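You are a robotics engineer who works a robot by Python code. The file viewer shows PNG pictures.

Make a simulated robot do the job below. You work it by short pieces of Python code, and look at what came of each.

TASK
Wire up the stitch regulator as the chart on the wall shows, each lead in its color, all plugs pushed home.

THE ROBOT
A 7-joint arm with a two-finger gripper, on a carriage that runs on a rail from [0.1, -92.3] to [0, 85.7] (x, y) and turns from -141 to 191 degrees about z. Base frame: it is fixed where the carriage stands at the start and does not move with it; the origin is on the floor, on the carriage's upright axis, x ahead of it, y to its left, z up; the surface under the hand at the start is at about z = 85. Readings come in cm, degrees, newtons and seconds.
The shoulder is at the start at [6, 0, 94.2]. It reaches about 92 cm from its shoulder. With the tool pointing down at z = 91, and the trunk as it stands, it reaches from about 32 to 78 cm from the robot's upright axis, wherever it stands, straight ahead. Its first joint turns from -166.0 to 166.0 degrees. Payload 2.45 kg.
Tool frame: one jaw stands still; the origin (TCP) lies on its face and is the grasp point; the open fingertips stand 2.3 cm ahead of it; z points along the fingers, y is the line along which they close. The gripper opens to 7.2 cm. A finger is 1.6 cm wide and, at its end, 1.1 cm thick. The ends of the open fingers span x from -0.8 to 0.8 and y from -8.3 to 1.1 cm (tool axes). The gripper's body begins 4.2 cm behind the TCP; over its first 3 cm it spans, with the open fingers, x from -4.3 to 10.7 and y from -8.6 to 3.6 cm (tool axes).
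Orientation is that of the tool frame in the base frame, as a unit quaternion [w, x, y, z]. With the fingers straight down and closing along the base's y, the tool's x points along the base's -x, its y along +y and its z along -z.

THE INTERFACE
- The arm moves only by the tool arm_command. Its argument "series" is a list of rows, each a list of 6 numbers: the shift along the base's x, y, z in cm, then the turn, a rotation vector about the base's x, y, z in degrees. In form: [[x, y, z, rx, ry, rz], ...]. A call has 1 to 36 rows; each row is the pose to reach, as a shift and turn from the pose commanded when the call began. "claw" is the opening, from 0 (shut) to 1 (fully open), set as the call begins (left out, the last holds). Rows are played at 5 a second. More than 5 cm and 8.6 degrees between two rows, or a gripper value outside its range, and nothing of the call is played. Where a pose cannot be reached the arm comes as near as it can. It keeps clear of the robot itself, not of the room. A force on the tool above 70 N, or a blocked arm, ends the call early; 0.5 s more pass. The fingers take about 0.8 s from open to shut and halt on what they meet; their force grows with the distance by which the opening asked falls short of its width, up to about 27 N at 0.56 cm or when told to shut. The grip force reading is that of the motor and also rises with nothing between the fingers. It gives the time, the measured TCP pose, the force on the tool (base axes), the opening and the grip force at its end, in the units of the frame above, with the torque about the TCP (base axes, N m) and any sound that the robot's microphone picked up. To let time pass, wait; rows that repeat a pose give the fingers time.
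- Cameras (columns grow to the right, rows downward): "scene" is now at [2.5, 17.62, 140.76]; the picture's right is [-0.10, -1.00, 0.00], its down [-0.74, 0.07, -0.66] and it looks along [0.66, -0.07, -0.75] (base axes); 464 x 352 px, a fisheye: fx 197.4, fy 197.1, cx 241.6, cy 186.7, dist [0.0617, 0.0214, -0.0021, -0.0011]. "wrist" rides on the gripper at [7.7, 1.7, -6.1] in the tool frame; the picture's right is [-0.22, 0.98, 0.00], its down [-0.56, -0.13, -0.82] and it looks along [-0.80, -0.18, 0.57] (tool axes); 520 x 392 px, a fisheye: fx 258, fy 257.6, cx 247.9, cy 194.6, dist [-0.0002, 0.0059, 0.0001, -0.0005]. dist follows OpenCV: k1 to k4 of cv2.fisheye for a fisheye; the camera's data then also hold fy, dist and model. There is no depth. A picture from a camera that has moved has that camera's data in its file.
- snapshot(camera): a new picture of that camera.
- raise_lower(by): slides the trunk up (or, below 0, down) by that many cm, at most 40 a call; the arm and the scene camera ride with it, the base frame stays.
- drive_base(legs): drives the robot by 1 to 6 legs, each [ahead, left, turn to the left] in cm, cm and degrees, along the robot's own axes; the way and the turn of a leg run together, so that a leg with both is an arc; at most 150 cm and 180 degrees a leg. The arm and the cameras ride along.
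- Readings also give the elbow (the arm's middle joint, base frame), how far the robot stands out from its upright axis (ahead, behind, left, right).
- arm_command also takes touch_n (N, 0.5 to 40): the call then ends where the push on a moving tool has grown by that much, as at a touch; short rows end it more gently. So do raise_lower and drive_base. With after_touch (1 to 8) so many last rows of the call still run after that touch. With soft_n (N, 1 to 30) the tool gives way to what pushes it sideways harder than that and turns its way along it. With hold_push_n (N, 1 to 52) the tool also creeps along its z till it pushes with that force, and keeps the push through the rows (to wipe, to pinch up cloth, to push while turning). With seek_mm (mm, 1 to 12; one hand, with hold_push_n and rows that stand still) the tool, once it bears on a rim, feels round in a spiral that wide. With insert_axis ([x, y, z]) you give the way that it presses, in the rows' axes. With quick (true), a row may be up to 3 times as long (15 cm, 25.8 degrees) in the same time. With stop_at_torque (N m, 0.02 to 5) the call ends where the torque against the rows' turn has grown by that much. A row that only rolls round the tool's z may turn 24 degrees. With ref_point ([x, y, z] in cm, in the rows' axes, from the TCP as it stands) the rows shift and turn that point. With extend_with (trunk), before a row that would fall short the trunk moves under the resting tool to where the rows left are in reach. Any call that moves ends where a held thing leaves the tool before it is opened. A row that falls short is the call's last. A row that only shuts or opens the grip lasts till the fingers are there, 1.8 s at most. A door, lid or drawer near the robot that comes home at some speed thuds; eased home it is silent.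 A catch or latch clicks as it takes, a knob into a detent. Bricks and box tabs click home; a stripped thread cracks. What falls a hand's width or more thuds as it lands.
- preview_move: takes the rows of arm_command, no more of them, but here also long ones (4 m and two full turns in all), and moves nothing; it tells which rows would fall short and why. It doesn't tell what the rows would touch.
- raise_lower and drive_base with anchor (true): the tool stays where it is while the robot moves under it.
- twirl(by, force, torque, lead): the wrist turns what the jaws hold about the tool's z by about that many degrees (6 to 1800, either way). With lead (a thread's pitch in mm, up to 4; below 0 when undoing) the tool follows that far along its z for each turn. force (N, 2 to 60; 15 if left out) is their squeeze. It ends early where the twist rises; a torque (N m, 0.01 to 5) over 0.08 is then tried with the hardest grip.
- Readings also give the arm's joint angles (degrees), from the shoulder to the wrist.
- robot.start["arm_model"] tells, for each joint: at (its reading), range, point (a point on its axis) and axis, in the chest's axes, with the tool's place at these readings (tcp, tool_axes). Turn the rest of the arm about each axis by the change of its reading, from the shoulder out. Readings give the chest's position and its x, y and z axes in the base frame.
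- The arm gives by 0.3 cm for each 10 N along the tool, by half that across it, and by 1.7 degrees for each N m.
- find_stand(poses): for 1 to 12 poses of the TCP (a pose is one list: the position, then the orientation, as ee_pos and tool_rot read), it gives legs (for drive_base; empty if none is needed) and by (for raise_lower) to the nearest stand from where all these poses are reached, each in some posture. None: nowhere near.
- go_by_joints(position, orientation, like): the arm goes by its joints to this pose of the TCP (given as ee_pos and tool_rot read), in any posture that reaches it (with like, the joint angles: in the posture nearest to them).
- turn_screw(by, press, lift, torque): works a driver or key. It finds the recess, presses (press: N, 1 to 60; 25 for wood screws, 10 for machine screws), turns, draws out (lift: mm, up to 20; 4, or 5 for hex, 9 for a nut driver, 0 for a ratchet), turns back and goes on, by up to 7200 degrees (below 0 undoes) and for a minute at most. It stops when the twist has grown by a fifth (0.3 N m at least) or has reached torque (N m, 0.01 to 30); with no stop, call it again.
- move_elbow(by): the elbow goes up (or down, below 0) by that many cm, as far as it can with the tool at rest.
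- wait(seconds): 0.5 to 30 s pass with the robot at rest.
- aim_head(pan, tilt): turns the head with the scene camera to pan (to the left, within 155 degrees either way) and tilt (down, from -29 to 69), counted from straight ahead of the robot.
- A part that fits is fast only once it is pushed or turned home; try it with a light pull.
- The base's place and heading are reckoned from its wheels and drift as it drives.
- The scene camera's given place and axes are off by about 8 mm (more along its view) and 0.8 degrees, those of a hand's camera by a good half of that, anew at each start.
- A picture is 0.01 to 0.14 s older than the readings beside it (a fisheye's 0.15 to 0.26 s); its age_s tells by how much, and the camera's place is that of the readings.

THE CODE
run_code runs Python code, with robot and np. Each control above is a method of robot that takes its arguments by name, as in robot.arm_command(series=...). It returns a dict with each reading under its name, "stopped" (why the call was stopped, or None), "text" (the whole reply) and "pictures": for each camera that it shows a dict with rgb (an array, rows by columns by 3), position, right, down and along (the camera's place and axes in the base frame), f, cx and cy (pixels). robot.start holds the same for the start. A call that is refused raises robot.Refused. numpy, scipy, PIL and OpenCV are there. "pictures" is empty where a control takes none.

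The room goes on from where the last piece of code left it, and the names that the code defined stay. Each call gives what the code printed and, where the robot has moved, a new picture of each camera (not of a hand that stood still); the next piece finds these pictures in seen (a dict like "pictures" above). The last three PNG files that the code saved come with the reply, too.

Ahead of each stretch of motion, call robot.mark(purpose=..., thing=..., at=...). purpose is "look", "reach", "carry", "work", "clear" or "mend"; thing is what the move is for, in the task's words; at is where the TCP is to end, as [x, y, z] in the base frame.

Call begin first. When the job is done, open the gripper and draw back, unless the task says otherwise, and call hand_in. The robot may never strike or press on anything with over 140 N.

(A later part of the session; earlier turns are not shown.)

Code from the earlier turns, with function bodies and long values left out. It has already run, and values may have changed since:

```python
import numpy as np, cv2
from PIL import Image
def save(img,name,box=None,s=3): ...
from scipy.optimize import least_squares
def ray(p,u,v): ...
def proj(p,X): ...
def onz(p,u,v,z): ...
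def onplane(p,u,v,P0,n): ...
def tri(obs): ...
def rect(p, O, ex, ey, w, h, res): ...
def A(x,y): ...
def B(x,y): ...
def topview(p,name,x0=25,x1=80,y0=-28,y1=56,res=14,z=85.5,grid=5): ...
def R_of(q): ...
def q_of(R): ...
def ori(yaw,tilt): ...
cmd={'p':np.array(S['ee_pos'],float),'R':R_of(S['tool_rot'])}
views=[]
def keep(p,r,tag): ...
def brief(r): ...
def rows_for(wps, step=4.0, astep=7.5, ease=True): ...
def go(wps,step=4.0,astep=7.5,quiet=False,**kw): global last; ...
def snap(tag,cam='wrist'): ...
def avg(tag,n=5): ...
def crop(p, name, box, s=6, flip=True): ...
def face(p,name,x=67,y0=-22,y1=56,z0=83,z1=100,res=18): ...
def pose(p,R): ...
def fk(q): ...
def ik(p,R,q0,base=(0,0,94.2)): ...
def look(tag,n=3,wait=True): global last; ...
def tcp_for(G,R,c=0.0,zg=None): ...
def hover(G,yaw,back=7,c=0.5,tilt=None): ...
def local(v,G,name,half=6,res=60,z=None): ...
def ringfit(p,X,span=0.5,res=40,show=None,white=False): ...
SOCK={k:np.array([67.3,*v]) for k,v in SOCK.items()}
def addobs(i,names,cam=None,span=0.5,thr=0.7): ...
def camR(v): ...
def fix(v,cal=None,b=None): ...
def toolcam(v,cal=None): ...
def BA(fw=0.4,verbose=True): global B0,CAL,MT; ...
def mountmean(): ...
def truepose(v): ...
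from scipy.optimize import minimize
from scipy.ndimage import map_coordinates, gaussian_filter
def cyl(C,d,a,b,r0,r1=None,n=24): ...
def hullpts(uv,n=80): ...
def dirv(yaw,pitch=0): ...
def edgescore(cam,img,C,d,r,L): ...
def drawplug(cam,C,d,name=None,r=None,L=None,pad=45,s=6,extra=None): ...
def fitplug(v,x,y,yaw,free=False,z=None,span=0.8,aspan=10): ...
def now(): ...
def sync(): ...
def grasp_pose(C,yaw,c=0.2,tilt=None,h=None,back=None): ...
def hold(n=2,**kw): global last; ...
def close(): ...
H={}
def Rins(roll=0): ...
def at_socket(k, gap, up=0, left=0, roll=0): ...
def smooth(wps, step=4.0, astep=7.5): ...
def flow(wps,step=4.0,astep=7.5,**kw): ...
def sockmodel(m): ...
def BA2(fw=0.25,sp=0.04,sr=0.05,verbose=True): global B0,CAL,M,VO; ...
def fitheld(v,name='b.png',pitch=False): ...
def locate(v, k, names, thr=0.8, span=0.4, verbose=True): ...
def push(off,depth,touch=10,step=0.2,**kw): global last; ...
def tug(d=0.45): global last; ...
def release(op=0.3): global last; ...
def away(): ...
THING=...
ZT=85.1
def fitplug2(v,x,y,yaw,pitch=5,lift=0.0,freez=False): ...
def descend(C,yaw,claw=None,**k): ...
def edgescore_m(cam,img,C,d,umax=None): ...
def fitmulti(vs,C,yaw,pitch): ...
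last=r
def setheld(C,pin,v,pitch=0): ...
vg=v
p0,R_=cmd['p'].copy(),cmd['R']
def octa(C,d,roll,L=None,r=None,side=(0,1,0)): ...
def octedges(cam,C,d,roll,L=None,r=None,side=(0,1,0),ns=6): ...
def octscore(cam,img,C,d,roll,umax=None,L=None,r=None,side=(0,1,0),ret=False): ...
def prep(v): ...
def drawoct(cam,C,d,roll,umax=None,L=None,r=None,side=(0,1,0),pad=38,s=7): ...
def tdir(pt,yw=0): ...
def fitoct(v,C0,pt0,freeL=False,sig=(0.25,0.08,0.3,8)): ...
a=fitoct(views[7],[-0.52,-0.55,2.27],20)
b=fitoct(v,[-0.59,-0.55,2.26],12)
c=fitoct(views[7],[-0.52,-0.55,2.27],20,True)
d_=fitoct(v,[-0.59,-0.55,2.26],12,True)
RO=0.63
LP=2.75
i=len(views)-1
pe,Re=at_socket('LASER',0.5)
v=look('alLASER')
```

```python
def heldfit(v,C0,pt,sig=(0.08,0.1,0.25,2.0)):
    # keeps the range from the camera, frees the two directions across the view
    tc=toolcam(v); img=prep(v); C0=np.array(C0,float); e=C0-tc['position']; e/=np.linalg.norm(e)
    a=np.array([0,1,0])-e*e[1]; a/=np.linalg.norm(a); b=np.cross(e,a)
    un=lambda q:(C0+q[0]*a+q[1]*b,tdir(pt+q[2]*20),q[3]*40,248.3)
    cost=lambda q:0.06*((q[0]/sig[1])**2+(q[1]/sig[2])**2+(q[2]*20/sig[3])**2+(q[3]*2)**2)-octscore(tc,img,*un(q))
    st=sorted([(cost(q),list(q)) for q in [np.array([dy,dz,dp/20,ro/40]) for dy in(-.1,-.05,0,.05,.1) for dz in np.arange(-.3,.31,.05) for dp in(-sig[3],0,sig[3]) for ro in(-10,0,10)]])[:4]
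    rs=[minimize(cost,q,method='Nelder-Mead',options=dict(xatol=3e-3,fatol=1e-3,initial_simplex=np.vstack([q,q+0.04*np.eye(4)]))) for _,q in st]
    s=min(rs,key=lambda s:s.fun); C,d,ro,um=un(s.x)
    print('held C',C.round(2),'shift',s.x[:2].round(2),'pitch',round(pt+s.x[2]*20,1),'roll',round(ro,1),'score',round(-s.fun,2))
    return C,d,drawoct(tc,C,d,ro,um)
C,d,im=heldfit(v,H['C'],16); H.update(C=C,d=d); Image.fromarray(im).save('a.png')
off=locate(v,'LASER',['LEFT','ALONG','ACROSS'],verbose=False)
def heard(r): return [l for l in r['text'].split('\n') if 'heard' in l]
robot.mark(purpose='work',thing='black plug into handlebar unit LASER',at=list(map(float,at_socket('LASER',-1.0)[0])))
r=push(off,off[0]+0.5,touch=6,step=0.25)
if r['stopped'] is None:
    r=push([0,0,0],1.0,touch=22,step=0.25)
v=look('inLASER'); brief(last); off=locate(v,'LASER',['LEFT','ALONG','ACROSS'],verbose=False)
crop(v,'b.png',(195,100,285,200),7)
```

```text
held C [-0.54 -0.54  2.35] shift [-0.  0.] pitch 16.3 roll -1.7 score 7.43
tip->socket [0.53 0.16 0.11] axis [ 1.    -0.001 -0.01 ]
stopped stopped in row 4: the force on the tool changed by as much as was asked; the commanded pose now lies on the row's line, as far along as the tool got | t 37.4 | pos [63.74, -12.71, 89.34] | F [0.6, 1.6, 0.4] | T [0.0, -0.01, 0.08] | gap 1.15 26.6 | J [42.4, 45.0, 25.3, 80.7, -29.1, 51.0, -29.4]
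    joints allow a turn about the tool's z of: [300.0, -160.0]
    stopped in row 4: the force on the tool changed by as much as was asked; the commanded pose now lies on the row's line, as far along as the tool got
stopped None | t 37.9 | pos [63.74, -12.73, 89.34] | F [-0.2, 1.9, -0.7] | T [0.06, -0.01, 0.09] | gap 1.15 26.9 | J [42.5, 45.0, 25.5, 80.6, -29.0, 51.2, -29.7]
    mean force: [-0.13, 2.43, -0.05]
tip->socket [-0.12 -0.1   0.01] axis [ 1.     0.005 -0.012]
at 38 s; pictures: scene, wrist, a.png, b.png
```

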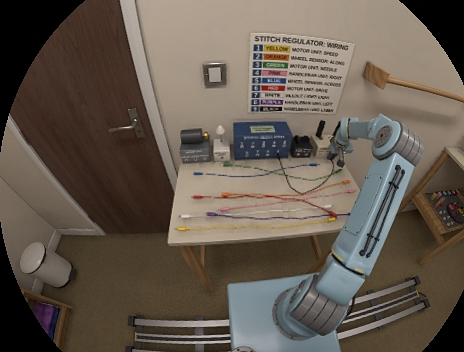

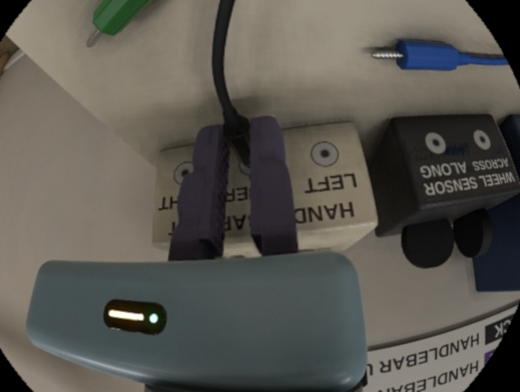

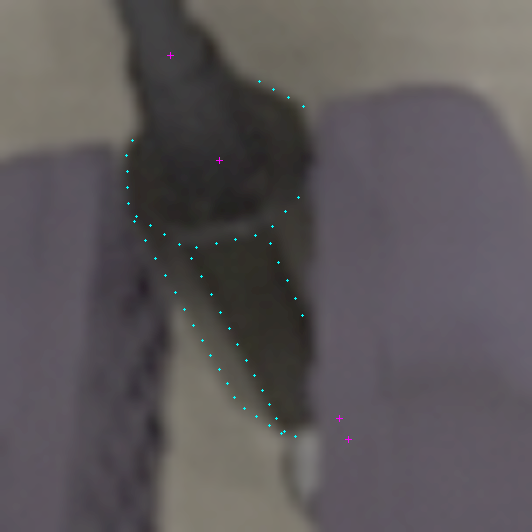

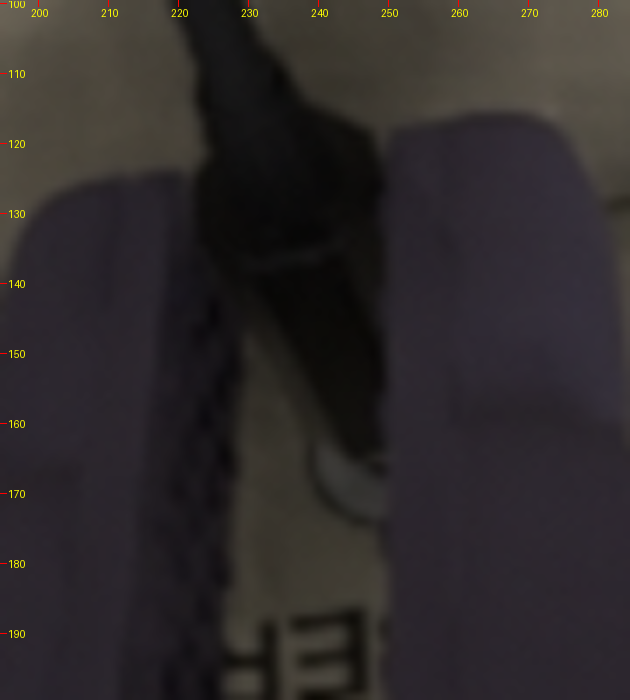

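```python
r=push([0,0.08,0],1.35,touch=20,step=0.25)
v=look('inLASER'); brief(last); off=locate(v,'LASER',['LEFT','ALONG','ACROSS'],verbose=False)
crop(v,'b.png',(195,100,285,200),7)
```

```text
stopped None | t 39.5 | pos [64.65, -12.7, 89.29] | F [-8.6, 4.6, -1.5] | T [0.16, 0.2, 0.09] | gap 1.15 27.1 | J [41.4, 46.4, 25.0, 77.6, -29.6, 53.6, -30.3]
    joints allow a turn about the tool's z of: [300.0, -160.0]
    heard: snap
stopped None | t 40.0 | pos [64.65, -12.7, 89.29] | F [-8.6, 5.3, -0.5] | T [0.09, 0.19, 0.08] | gap 1.15 26.8 | J [41.4, 46.4, 25.0, 77.6, -29.6, 53.5, -30.2]
    mean force: [-8.88, 5.17, -0.13]
tip->socket [-0.93  0.   -0.06] axis [ 1.     0.004 -0.018]
at 40 s; pictures: scene, wrist, b.png
```

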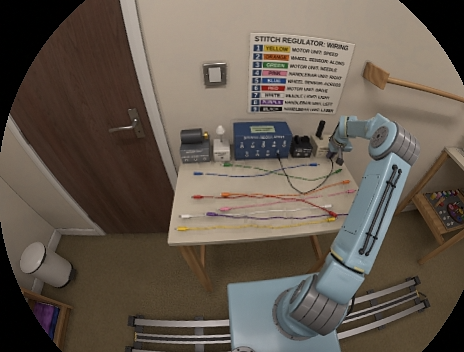

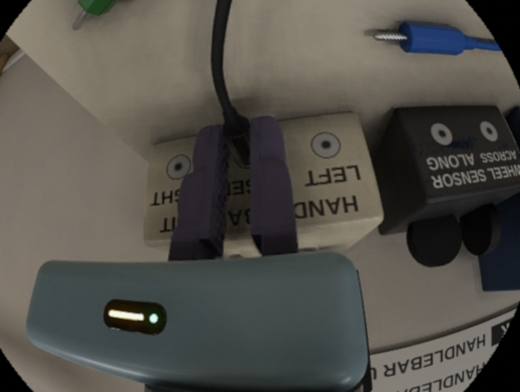

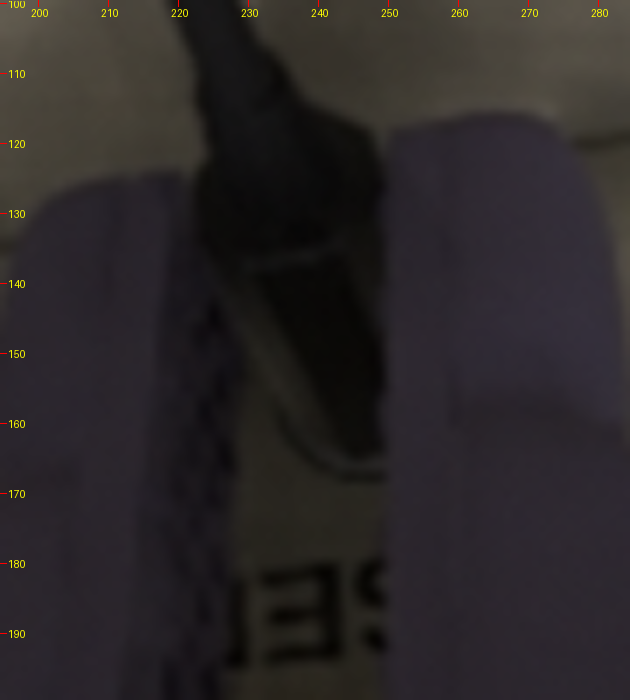

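```python
def tug(extra=0.12):
    global last
    F=last.get('mean force',last['wrist_force']); d=float(max(0,-F[0])*0.031+extra)
    robot.mark(purpose='work',thing=THING+': light pull',at=list(map(float,now()[0])))
    r=robot.arm_command(series=[[-d*0.75,0,0,0,0,0],[-d,0,0,0,0,0]]); last=r; print('tug',round(d,2),'F',r['wrist_force'],r['ee_pos'],heard(r)); return r
r=tug()
C,yaw,im=fitplug(views[14],61.3,-4.2,-88,span=0.5,aspan=0); Image.fromarray(im).save('b.png')
if not heard(r):
    release()
    p,R=hover(C,yaw,back=6)
    w=away(); THING='blue lead, right plug'
    robot.mark(purpose='reach',thing=THING,at=list(map(float,p)))
    flow(w+[([60,-6,96],ori(-45,20)),(p,R)])
    v=look('blueR hover'); C,yaw,im=fitplug(v,*C[:2],yaw,span=0.5,aspan=0); Image.fromarray(im).save('b.png')
    local(fix(v),[58,-8,85.66],'a.png',10,40)
```

```text
tug 0.4 F [3.9, 2.4, -0.4] [64.63, -12.69, 89.26] []
plug [61.6  -4.57 85.71] yaw -91.2 r 0.61 L 2.75 score 15.8
opened 2.18 [0.5, 1.2, 0.0] []
stopped None | t 45.0 | pos [62.62, -2.01, 93.1] | F [-0.3, -0.1, 0.1] | T [0.03, -0.01, 0.0] | gap 2.18 0.0 | J [3.6, 38.6, -11.8, 83.0, -32.7, 65.6, 68.9]
    joints allow a turn about the tool's z of: [210.0, -260.0]
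plug [61.67 -4.25 85.71] yaw -91.3 r 0.61 L 2.75 score 13.9
at 45 s; pictures: scene, wrist, b.png, a.png
```

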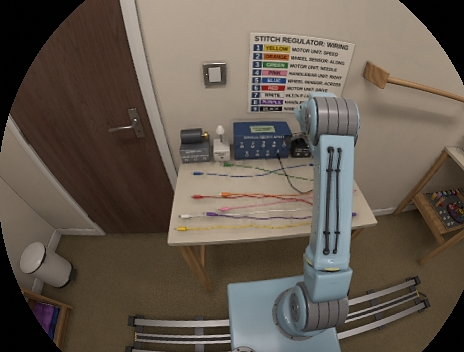

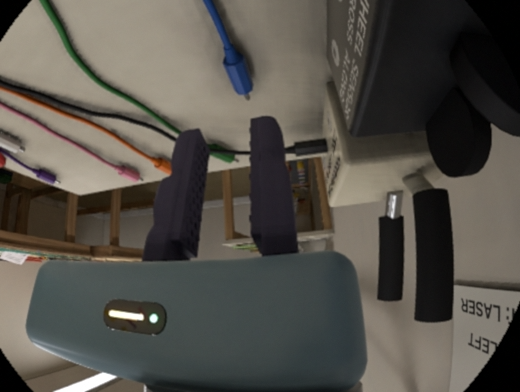

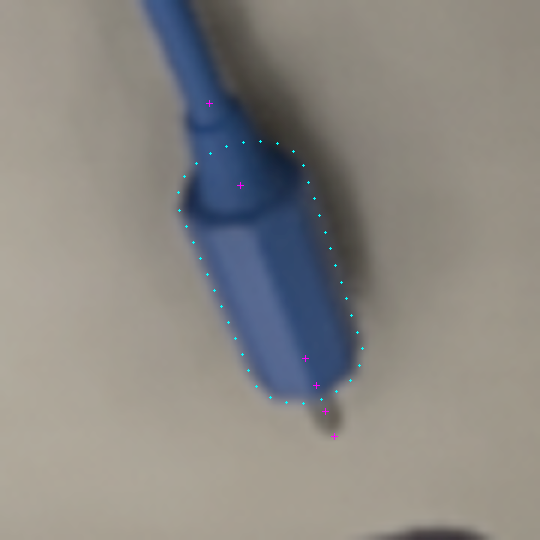

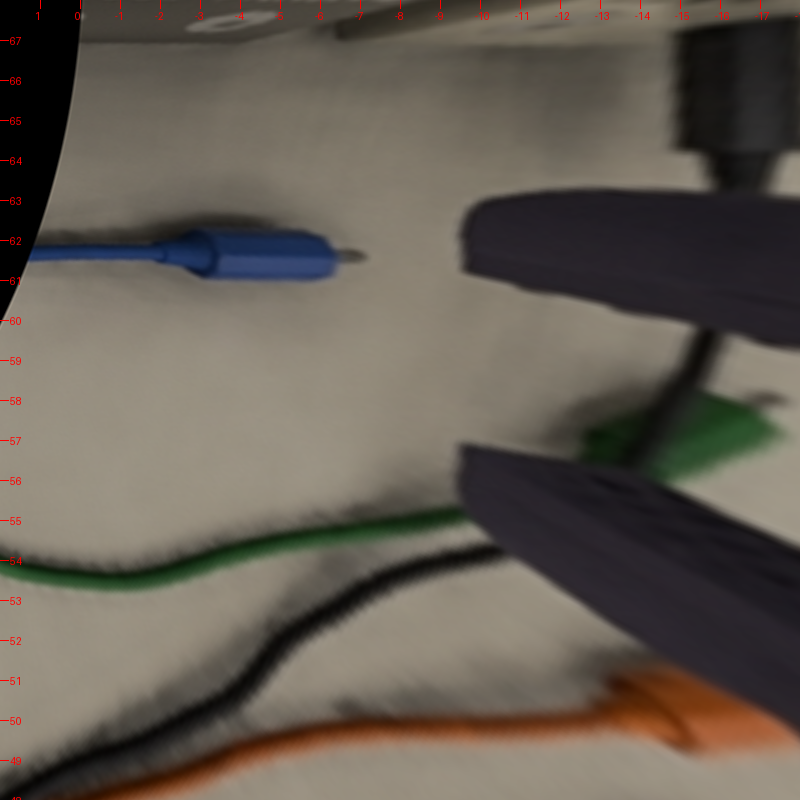

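```python
PIN={'black':1.0,'blue':1.4}
def grip(C,yaw,pin,claw=None,**k):
    global last
    p,R=descend(C,yaw,claw=claw,**k)
    if last['stopped'] or last['wrist_force'][2]>7: print('CHECK: force on the way down'); return False
    r=robot.arm_command(series=[[0,0,0,0,0,0]],claw=0.0); last=r; print('closed',r['finger_gap'],r['grasp_force'],r['wrist_force'])
    v=dict(robot.snapshot(camera='wrist')['pictures']['wrist'])
    setheld([C[0],C[1],ZT+0.6],pin,v); sync()
    return 1.05<r['finger_gap']<1.3
def carry(k,via,gap=0.7,roll=0,lift=6,what=None):
    p0,R_=cmd['p'].copy(),cmd['R']; pe,Re=at_socket(k,gap,roll=roll)
    robot.mark(purpose='carry',thing=what or THING+' to socket '+k,at=list(map(float,pe)))
    return flow([(p0+[0,0,lift],R_)]+via+[(pe+[-3.5,0,2.0],Re),(pe+[-1.5,0,0.1],Re),(pe,Re)])
def align(k,names,sigp=2.0):
    v=look('al'+k); pt=np.degrees(np.arcsin(H['d'][2]))
    C,d,im=heldfit(v,H['C'],pt,sig=(0.08,0.1,0.25,sigp)); H.update(C=C,d=d); Image.fromarray(im).save('a.png')
    return locate(v,k,names)
C=np.array([61.66,-4.35,85.7])
if grip(C,yaw,1.4):
    carry('ACROSS',[([59,-1,93],ori(-40,20))],lift=4)
    off=align('ACROSS',['ALONG','LEFT','5','4','8'])
```

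```text
stopped None | t 46.9 | pos [62.69, -3.26, 87.59] | F [-0.2, -0.7, 0.9] | T [-0.01, -0.05, -0.03] | gap 2.18 0.1 | J [4.6, 42.6, -11.9, 85.7, -30.6, 57.5, 72.6]
    joints allow a turn about the tool's z of: [210.0, -260.0]
closed 1.14 26.7 [-0.6, -0.9, -0.1]
held [-0.34 -0.55  2.33] [-0.94  0.    0.34]
stopped None | t 51.2 | pos [62.64, 2.2, 89.3] | F [-0.9, -0.3, -0.5] | T [0.01, -0.02, -0.01] | gap 1.14 27.5 | J [32.0, 36.3, 25.8, 99.2, -29.8, 33.7, -4.7]
    joints allow a turn about the tool's z of: [270.0, -190.0]
held C [-0.4  -0.58  2.27] shift [-0.03  0.09] pitch 19.3 roll 2.1 score 6.67
   ALONG 0.59 [ 0.    0.   -0.03]
   LEFT 0.93 [ 0.    0.03 -0.03]
   5 0.96 [0.   0.05 0.  ]
   4 0.97 [0.   0.03 0.  ]
   8 0.98 [0.   0.03 0.  ]
tip->socket [ 0.53  0.   -0.14] axis [ 1.    -0.001  0.012]
at 52 s; pictures: scene, wrist, a.png
```

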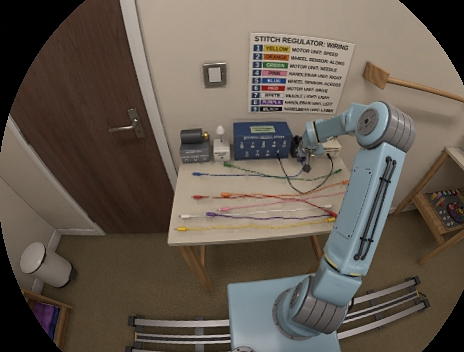

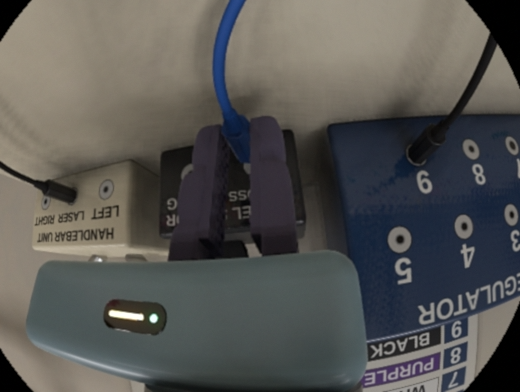

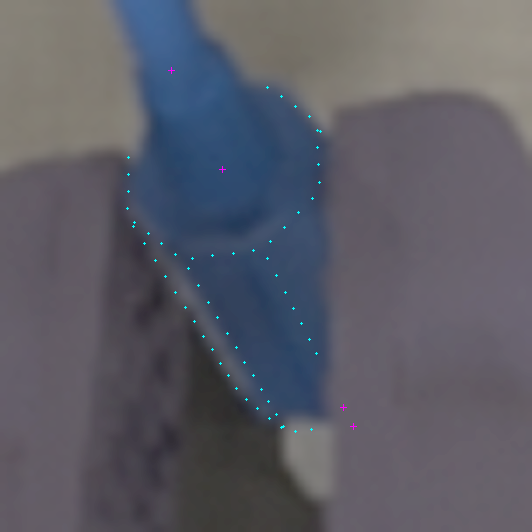

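```python
def insert(k,off,names,dz=None,dy=None):
    global last
    off=np.array(off,float)
    if dz is not None: off[2]=dz
    if dy is not None: off[1]=dy
    robot.mark(purpose='work',thing=THING+' into socket '+k,at=list(map(float,at_socket(k,-H['pin'])[0])))
    r=push(off,off[0]+0.55,touch=7,step=0.3); snapped=bool(heard(r))
    if r['stopped'] is None:
        r=push([0,0,0],H['pin']-0.55+0.5,touch=22,step=0.3); snapped|=bool(heard(r))
    v=look('in'+k); print('mean F',last.get('mean force'),heard(last)); snapped|=bool(heard(last))
    o=locate(v,k,names,verbose=False); crop(v,'b.png',(195,100,285,200),6)
    return snapped,o
ok,o=insert('ACROSS',off,['LEFT','5','4','8'],dz=-0.06)
```

```text
stopped None | t 52.9 | pos [63.75, 2.34, 89.31] | F [-1.8, 0.7, 1.6] | T [0.03, -0.02, 0.02] | gap 1.14 26.5 | J [31.1, 37.5, 25.5, 97.0, -30.2, 35.0, -5.0]
    joints allow a turn about the tool's z of: [270.0, -190.0]
stopped None | t 54.2 | pos [64.55, 2.25, 89.34] | F [-17.1, 1.6, 1.4] | T [0.02, 0.32, -0.06] | gap 1.14 27.0 | J [30.2, 38.7, 25.1, 94.3, -30.6, 37.8, -5.9]
    joints allow a turn about the tool's z of: [270.0, -190.0]
    heard: snap
mean F [-17.44, 1.31, 0.91] []
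tip->socket [-1.34 -0.09 -0.1 ] axis [ 1.    -0.004 -0.004]
at 55 s; pictures: scene, wrist, b.png
```

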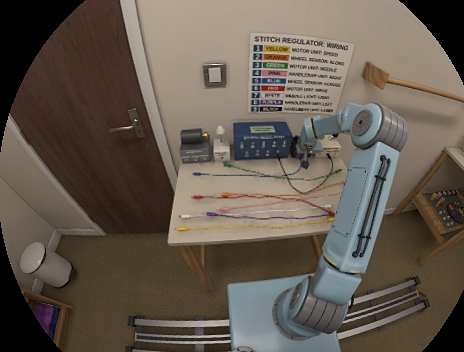

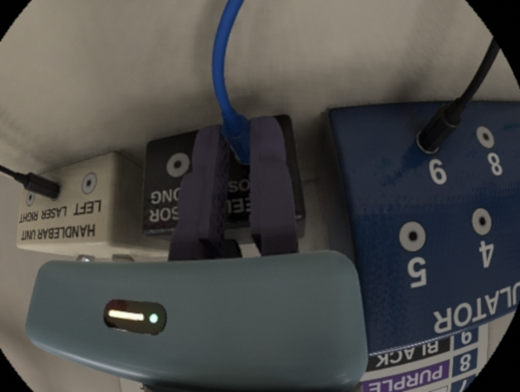

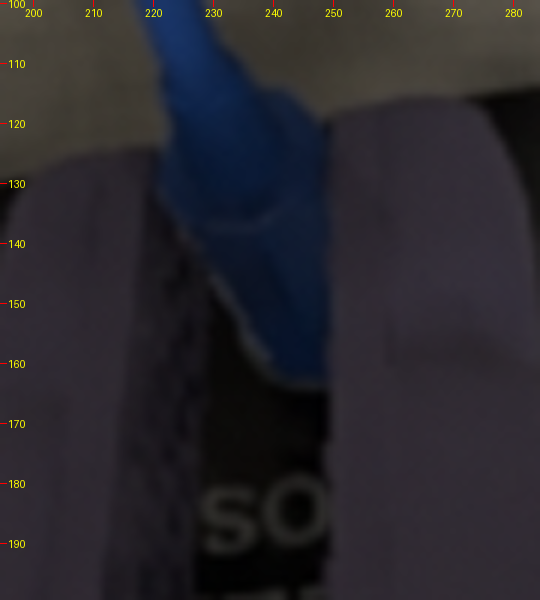

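```python
r=tug()
def savg(n=4):
    ims=[robot.snapshot(camera='scene')['pictures']['scene'] for _ in range(n)]
    m=dict(ims[-1]); m['rgb']=np.mean([i['rgb'].astype(float) for i in ims],0).round().astype(np.uint8); return m
s=savg()
crop(s,'a.png',(160,115,380,245),6)
print({k:proj(s,SOCK[k]).round(1) for k in SOCK})
```

```text
tug 0.66 F [-0.7, 0.3, 1.0] [64.51, 2.24, 89.29] []
{'DRIVE': array([183.1, 160.5]), 'SPEED': array([192.3, 159.7]), 'NEEDLE': array([201.7, 159. ]), 'LIGHT': array([219.3, 157.8]), 'ACROSS': array([297. , 153.6]), 'ALONG': array([305.4, 153.3]), 'LEFT': array([319.4, 153. ]), 'LASER': array([327.2, 152.8]), 'RIGHT': array([334.7, 152.6]), '1': array([239.2, 146.4]), '2': array([250.2, 145.8]), '3': array([261.1, 145.3]), '4': array([271.9, 144.8]), '5': array([282.4, 144.5]), '6': array([244.6, 155. ]), '7': array([255.2, 154.4]), '8': array([265.6, 153.9]), '9': array([275.8, 153.4])}
at 55 s; pictures: scene, wrist, a.png
```

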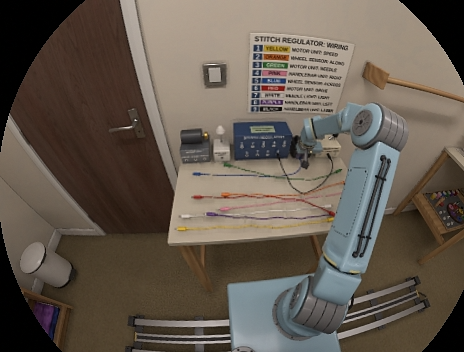

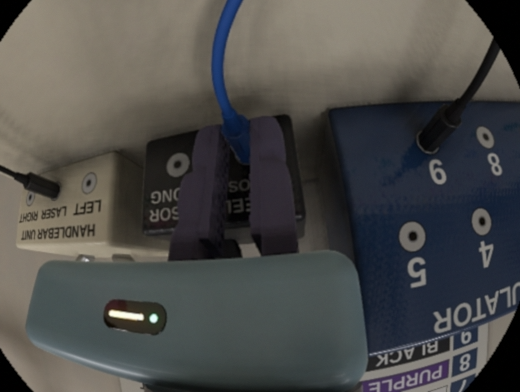

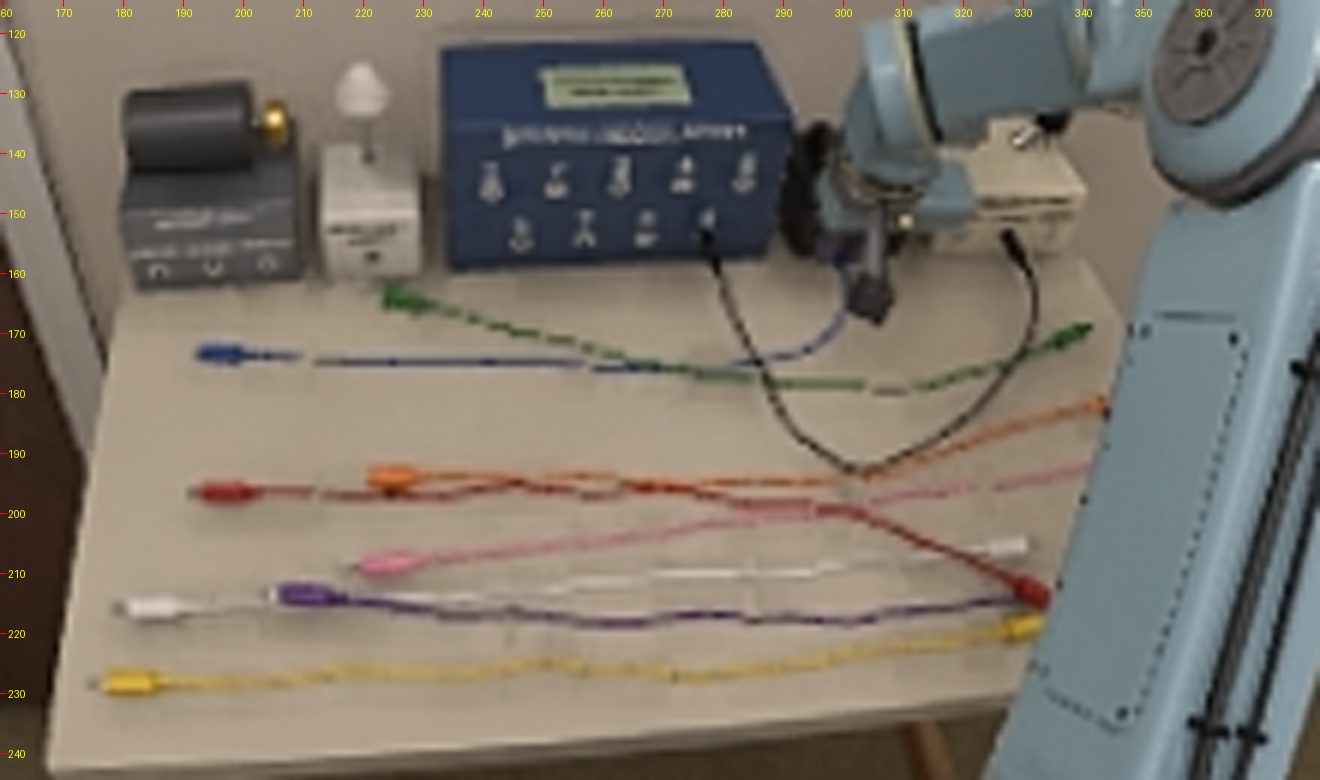

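```python
r=robot.arm_command(series=[[-0.18,0,0,0,0,0]]); last=r; print(r['wrist_force'],heard(r))
def U(x,y): return np.array([160+(x+.5)/6-.5,115+(y+.5)/6-.5])
prs=[(SOCK['DRIVE'],U(159,273)),(SOCK['SPEED'],U(213,268)),(SOCK['NEEDLE'],U(267,263)),(SOCK['LIGHT'],U(373,257)),(SOCK['1'],U(492,193)),(SOCK['3'],U(620,186)),(SOCK['5'],U(745,181)),(SOCK['6'],U(522,243)),(SOCK['8'],U(647,238)),(SOCK['LASER'],U(1008,236))]
for (x,y,yw,px) in ((47.5,45.6,90,(226,493)),(39.5,49.8,90,(151,608))):
    C,_,_=fitplug(views[4],x,y,yw,span=0.8,aspan=7); prs.append((C,U(*px)))
s['tag']='scene'
SCAL=least_squares(lambda c:np.r_[np.concatenate([proj(fix(s,c),X)-uv for X,uv in prs])/0.4,c[:3]/0.8,c[3:]/0.8],np.zeros(6)); print(SCAL.x.round(2),(SCAL.fun[:-6]*.4).round(1)); SCAL=SCAL.x
def sfix(s): 
    s=dict(s); s['tag']='scene'; return fix(s,SCAL)
def smap(name='c.png'):
    s=savg(); topview(sfix(s),name,z=85.7,x0=27,x1=72,y0=-24,y1=56,res=15); return sfix(s)
Cb=onz(sfix(s),*U(221,354),85.7); print(Cb)
if r['wrist_force'][0]>1 and not heard(r):
    release()
    p,R=hover(Cb-[1.5,0,0],88,back=7)
    w=away(); THING='blue lead, left plug'
    robot.mark(purpose='reach',thing=THING,at=list(map(float,p)))
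    flow(w+[([56,14,101],ori(25,20)),([56,36,99],ori(75,20)),(p,R)],claw=0.5)
    v=look('blueL hover'); C,yaw,im=fitplug(v,*Cb[:2],88,span=0.6,aspan=7); Image.fromarray(im).save('b.png')
    smap()
```

```text
[5.6, -0.1, 2.1] []
plug [47.39 45.54 85.71] yaw 90.2 r 0.61 L 2.75 score 14.8
plug [39.65 49.26 85.71] yaw 90.7 r 0.61 L 2.75 score 15.4
[-1.13 -0.22 -1.26 -0.27  0.21 -0.37] [-0.2 -0.1 -0.   0.1  0.2  0.3 -0.1  0.3 -0.  -0.1  0.2  0.1  0.2  0.3  0.1  0.  -0.1 -0.1  0.2 -0.5 -0.6  0.4  0.2 -0.6]
[59.76264922 46.37679178 85.7       ]
opened 2.16 [-0.1, 1.1, 0.8] []
stopped None | t 60.3 | pos [57.04, 43.36, 94.04] | F [0.2, 0.2, -0.6] | T [0.03, 0.0, 0.01] | gap 3.55 0.1 | J [8.2, 45.2, 54.0, 88.1, -40.6, 59.7, -57.7]
    joints allow a turn about the tool's z of: [350.0, -130.0]
plug [59.71 46.48 85.71] yaw 81.5 r 0.61 L 2.75 score 19.1
at 61 s; pictures: scene, wrist, b.png, c.png
```

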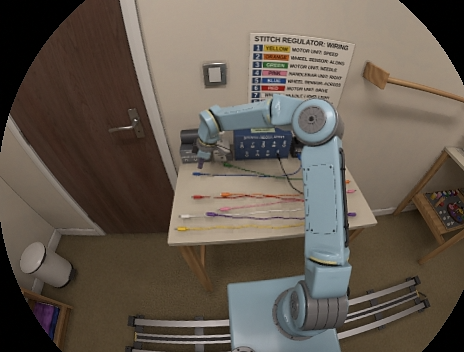

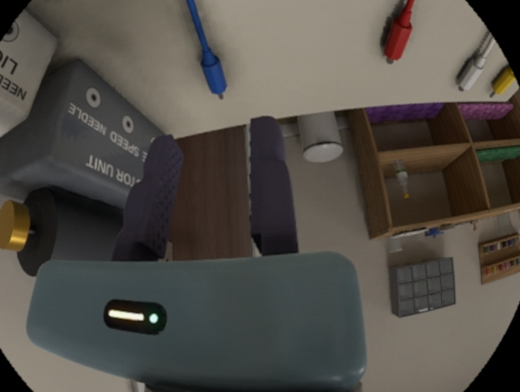

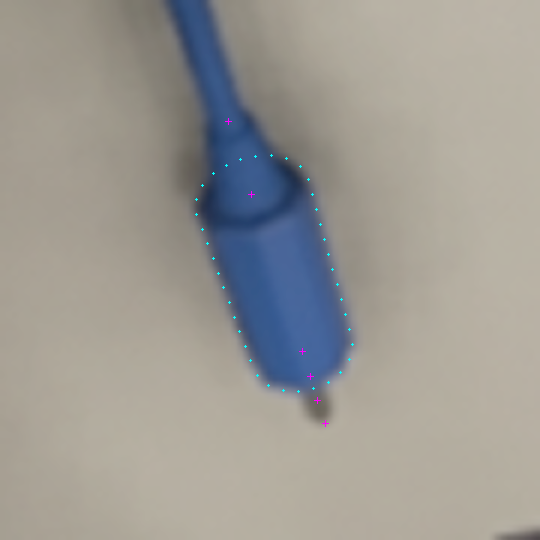

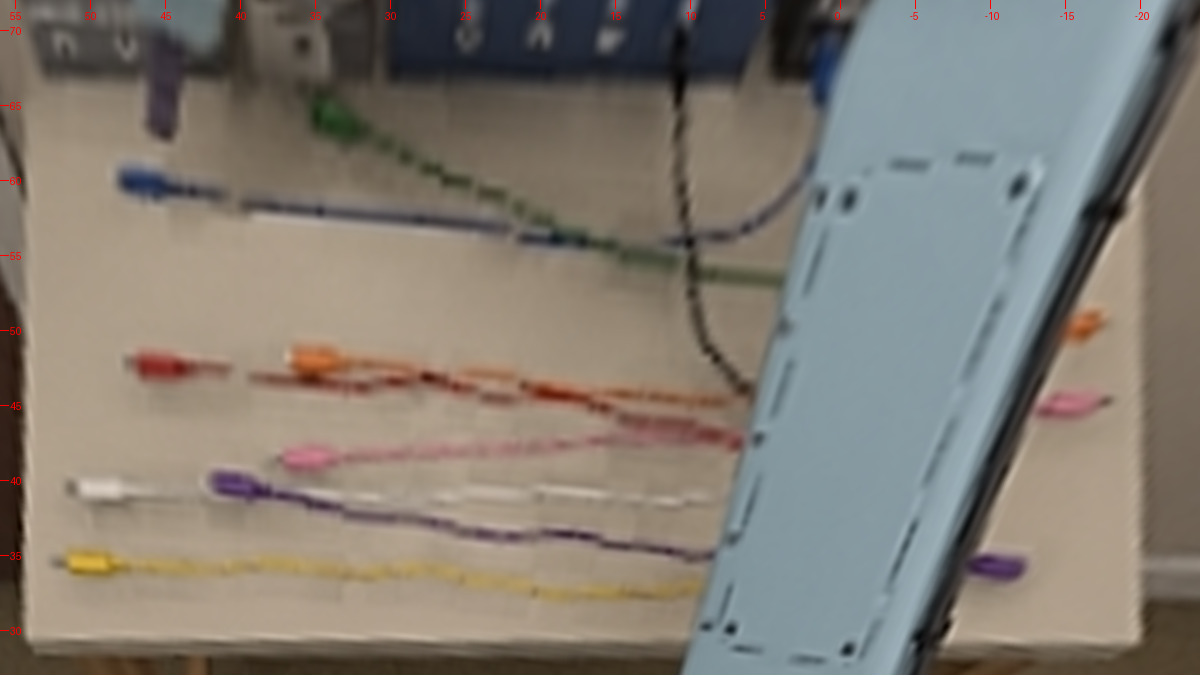

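```python
yaw=83
ok=grip(C,yaw,1.4,c=1.3)
v=look('blueL gripped')
Ch,d,im=heldfit(v,H['C'],20); a=fitoct(v,H['C'],20,sig=(0.4,0.08,0.06,1.5))
Image.fromarray(np.hstack([im,a[2]])).save('a.png')
```

```text
stopped None | t 62.2 | pos [57.82, 45.65, 87.41] | F [0.5, -0.2, 2.3] | T [-0.03, -0.11, 0.02] | gap 3.61 1.4 | J [2.8, 50.2, 48.2, 88.9, -41.5, 50.1, -47.8]
    joints allow a turn about the tool's z of: [340.0, -140.0]
closed 1.16 27.1 [2.4, -0.3, 2.7]
held [-0.37 -0.55  2.02] [-0.941  0.     0.339]
held C [-0.35 -0.57  2.04] shift [-0.02 -0.03] pitch 20.1 roll 16.7 score 7.68
oct C [-0.32 -0.54  1.98] pitch 20.0 roll 16.2 L,r None None score 7.62 [19.9, 19.0, 20.0, 20.5, 20.6]
at 64 s; pictures: scene, wrist, a.png
```

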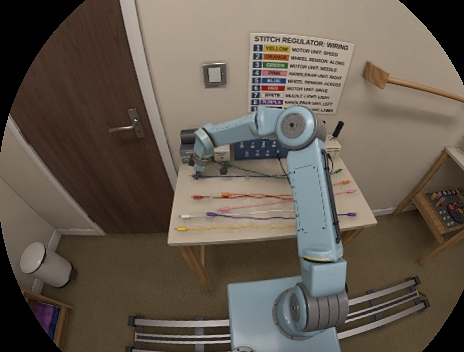

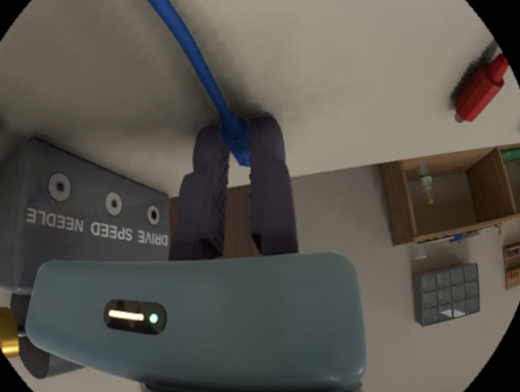

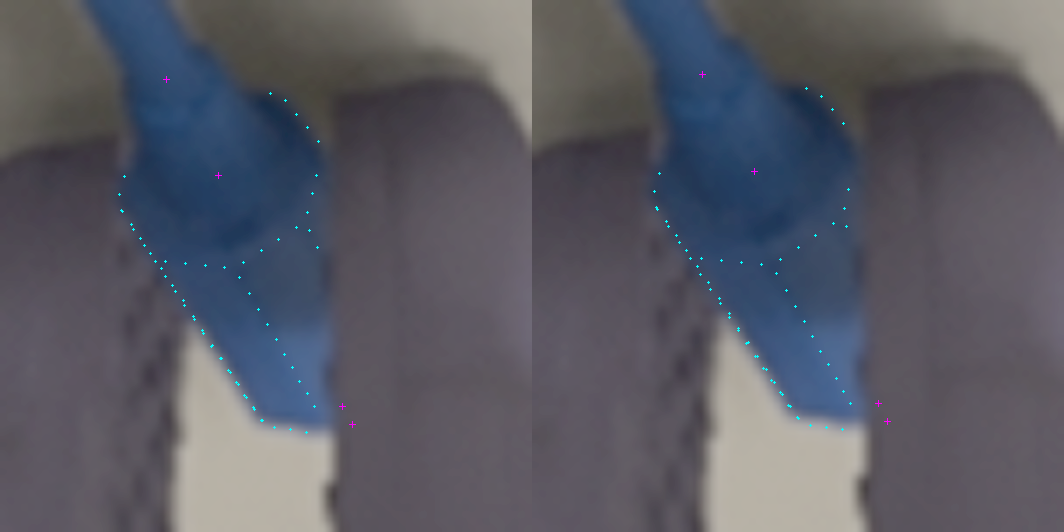

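```python
H.update(C=Ch,d=tdir(20)); sync()
carry('5',[([54,28,99],ori(40,20))],lift=8)
off=align('5',['4','3','8','ALONG'],sigp=1.0)
```

```text
stopped stopped in row 8: the held thing left the tool; the commanded pose is now the measured one | t 65.4 | pos [55.34, 34.09, 97.8] | F [0.4, -0.1, -0.5] | T [0.01, 0.01, 0.0] | gap 0.02 20.3 | J [17.7, 30.3, 49.1, 101.7, -30.8, 47.6, -31.7]
    joints allow a turn about the tool's z of: [330.0, -160.0]
    stopped in row 8: the held thing left the tool; the commanded pose is now the measured one
held C [-0.4  -0.52  2.01] shift [0.05 0.06] pitch 19.5 roll 12.7 score 3.15
   4 0.0 [0.   0.45 0.45]
   3 0.0 [0.   0.45 0.45]
   8 0.0 [0.   0.45 0.45]
   ALONG 0.0 [0.   0.45 0.45]
tip->socket [  9.09 -27.98  -3.71] axis [0.567 0.824 0.012]
at 66 s; pictures: scene, wrist, a.png
```

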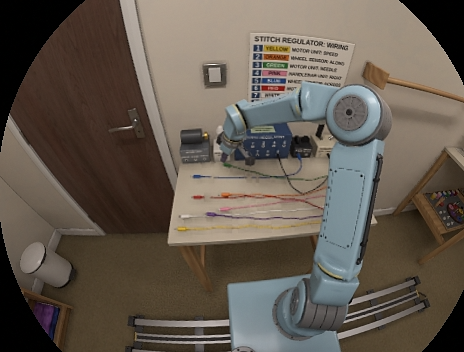

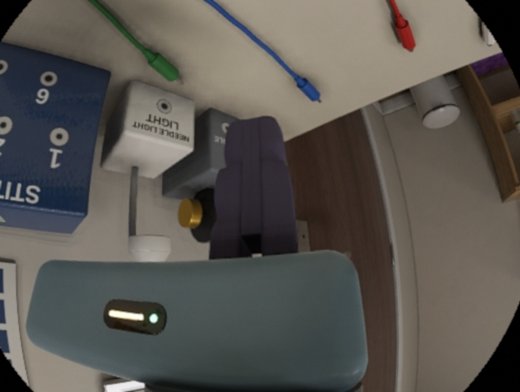

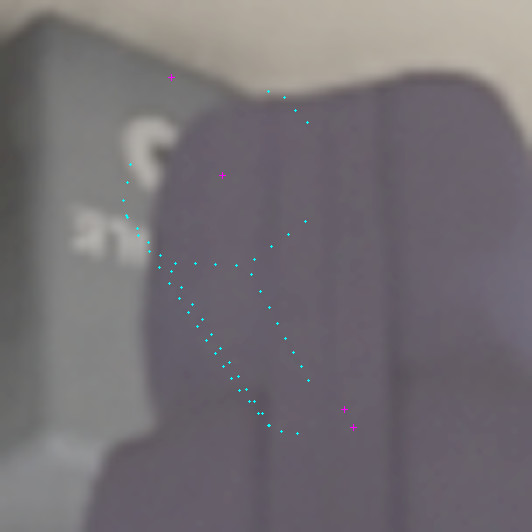

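```python
v=views[-1]; print(last['text'])
Cb=onz(fix(v),308,89,85.7); print(Cb)
C,yaw,im=fitplug(v,*Cb[:2],85,span=0.6,aspan=14)
Cg=onz(fix(v),165,67,85.7); Cg,yg,im2=fitplug(v,*Cg[:2],70,span=0.6,aspan=14)
Image.fromarray(np.hstack([im,im2])).save('b.png')
smap(); local(fix(v),[58,40,85.66],'a.png',12,32);
```

```text
clock: 65.9
ee_pos: [55.37, 34.29, 97.79]
tool_rot: [0.153, -0.459, 0.871, 0.084]
wrist_force: [0.0, -0.3, -0.7]
mean force: [0.13, -0.01, -0.1]
wrist_torque: [0.03, -0.02, 0.01]
finger_gap: 0.02
grasp_force: 20.3
joint angles: [17.7, 30.4, 49.2, 101.7, -30.8, 47.6, -31.7]
elbow: [28.64, 10.82, 127.8]
trunk travel left (down, up): [-42.6, 16.4]
robot x, y, heading: [0.26, 14.9, 0.2]
stands out: [62.4, 22.8, 92.0, 128.1]
chest position: [0.02, 14.76, 94.38]
chest axes: [[1.0, 0.0043, 0.0001], [-0.0043, 1.0, 0.0], [-0.0001, 0.0, 1.0]]
head pan, tilt: [-5.6, 48.4]
[58.30886616 46.31326674 85.7       ]
plug [58.3  46.35 85.71] yaw 82.8 r 0.61 L 2.75 score 21.0
plug [64.01 33.87 85.71] yaw 67.3 r 0.61 L 2.75 score 14.7
at 66 s; pictures: b.png, c.png, a.png
```

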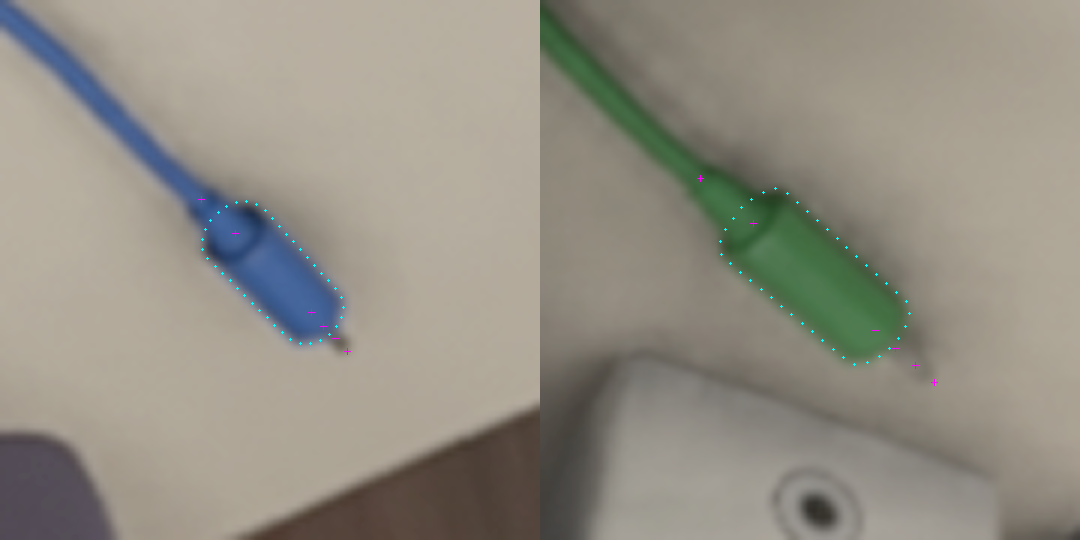

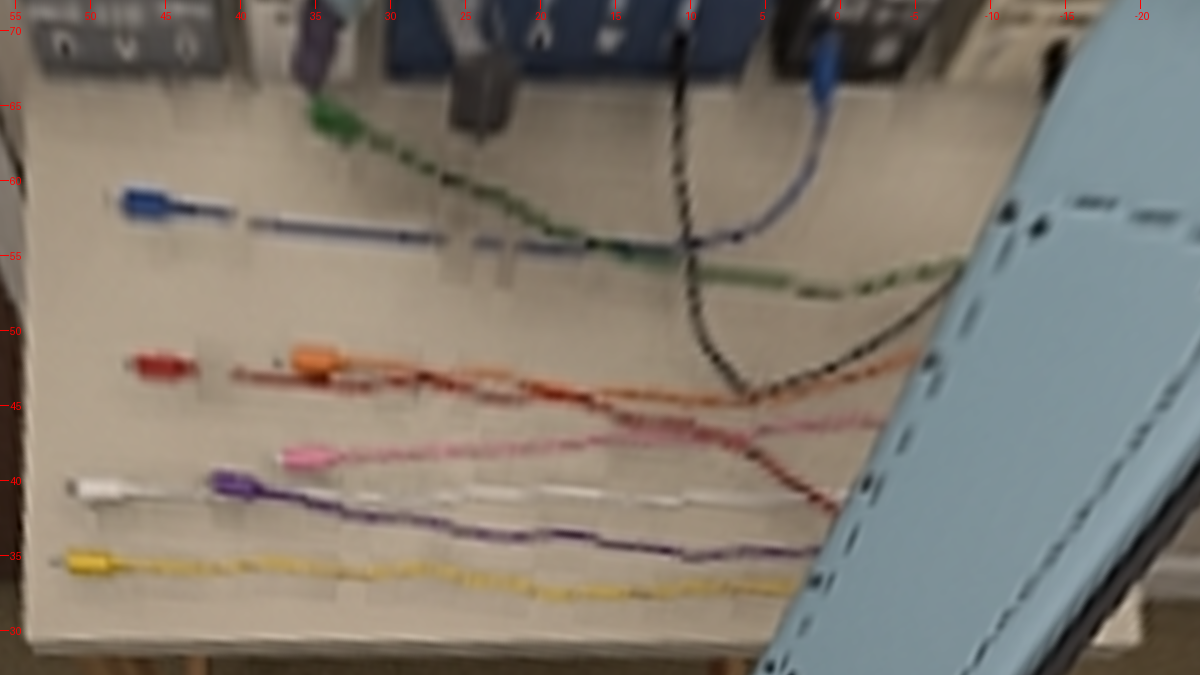

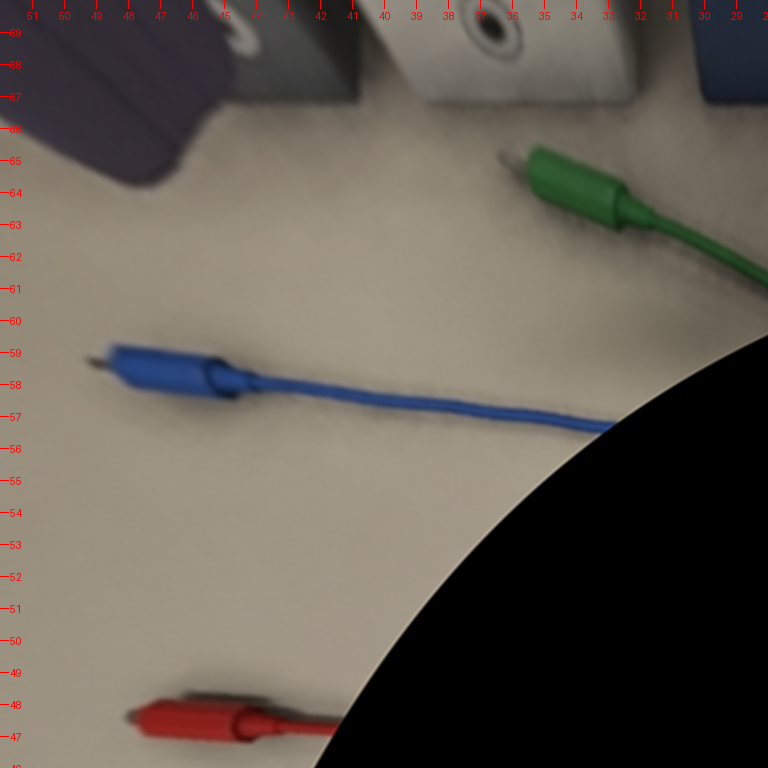

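```python
sync(); C=np.array([58.3,46.35,85.7]); yaw=83
p,R=grasp_pose(C,yaw,c=0.3,tilt=12); z=R.apply([0,0,1])
robot.mark(purpose='mend',thing=THING,at=list(map(float,p)))
flow([(p-7*z,R),(p-2.5*z,R),(p-1.0*z,R)],claw=0.33)
sync(); go([(p-0.4*z,R),(p-0.1*z,R),(p,R)])
v=look('blueL down2'); print(p.round(2),truepose(v)[0].round(2),last.get('mean force'))
crop(v,'b.png',(160,70,300,200),6)
```

```text
stopped None | t 67.6 | pos [57.42, 45.48, 88.63] | F [-0.3, -0.1, -1.1] | T [0.01, 0.01, -0.02] | gap 2.37 0.0 | J [-2.1, 48.0, 44.2, 85.8, -45.2, 59.6, -48.2]
    joints allow a turn about the tool's z of: [340.0, -130.0]
stopped None | t 68.4 | pos [57.45, 45.53, 87.6] | F [-0.6, -0.7, 0.6] | T [-0.02, 0.0, 0.0] | gap 2.37 0.1 | J [-2.0, 49.0, 43.9, 86.2, -45.2, 57.8, -47.6]
    joints allow a turn about the tool's z of: [340.0, -130.0]
[57.3  45.66 87.6 ] [57.45 45.62 87.55] [0.19, -0.45, 0.15]
at 69 s; pictures: scene, wrist, b.png
```

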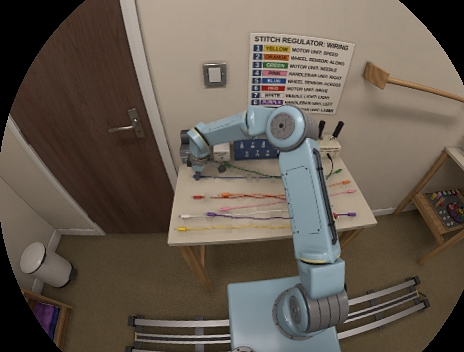

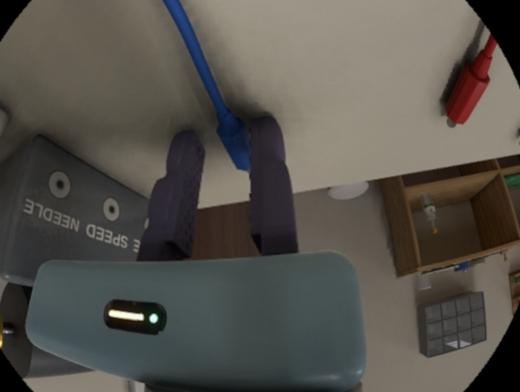

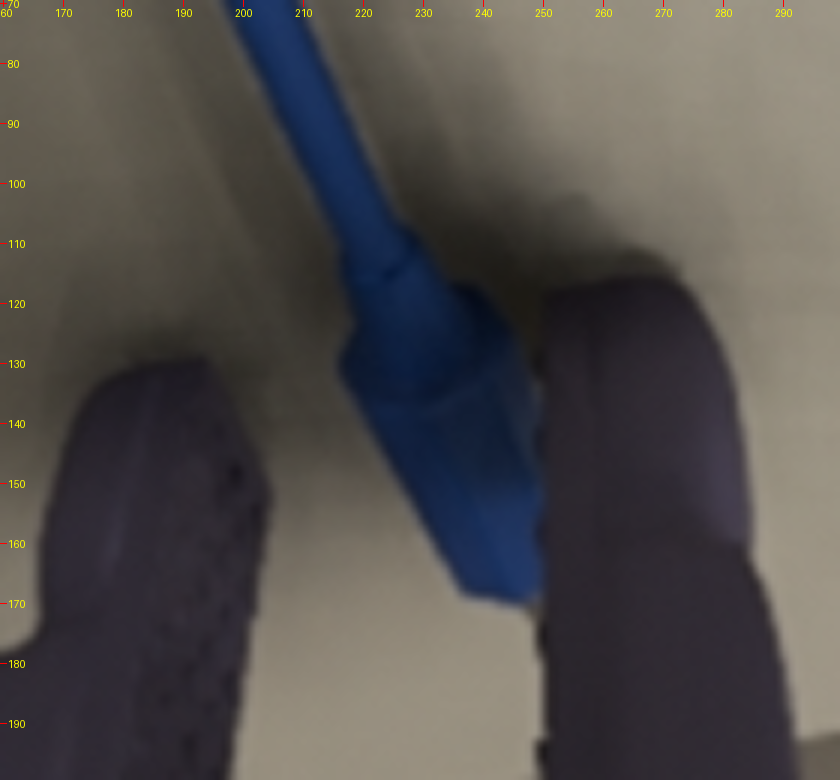

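```python
r=robot.arm_command(series=[[0,0,-0.06,0,0,0]],claw=0.0); last=r; brief(r)
vv=dict(robot.snapshot(camera='wrist')['pictures']['wrist']); setheld([C[0],C[1],ZT+0.6],1.4,vv); sync()
p0,R_=cmd['p'].copy(),cmd['R']
go([(p0+[0,0,0.3],R_),(p0+[0,-0.1,1.0],R_),(p0+[0,-0.4,2.2],R_)])
v=look('blueL lifted'); brief(last)
Ch,d,im=heldfit(v,H['C'],12); Image.fromarray(im).save('a.png')
```

```text
stopped None | t 69.7 | pos [57.43, 45.61, 87.51] | F [0.7, -0.4, 0.3] | T [0.0, -0.02, -0.03] | gap 1.16 27.1 | J [-2.0, 49.0, 43.9, 86.3, -45.2, 57.7, -47.5]
    joints allow a turn about the tool's z of: [340.0, -130.0]
held [-0.44 -0.55  2.  ] [-0.977  0.     0.212]
stopped None | t 70.7 | pos [57.33, 45.2, 89.47] | F [-0.2, 0.6, -0.2] | T [0.0, 0.01, -0.02] | gap 1.16 27.2 | J [-0.7, 47.6, 45.8, 85.9, -45.7, 60.4, -48.5]
    joints allow a turn about the tool's z of: [340.0, -130.0]
stopped None | t 71.2 | pos [57.33, 45.21, 89.46] | F [0.2, -1.6, -0.6] | T [0.03, -0.03, 0.01] | gap 1.16 26.8 | J [-0.7, 47.6, 45.8, 85.9, -45.7, 60.4, -48.5]
    mean force: [-0.33, 0.14, -0.02]
held C [-0.44 -0.58  1.99] shift [-0.03  0.01] pitch 12.7 roll 19.7 score 9.43
at 71 s; pictures: scene, wrist, a.png
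```

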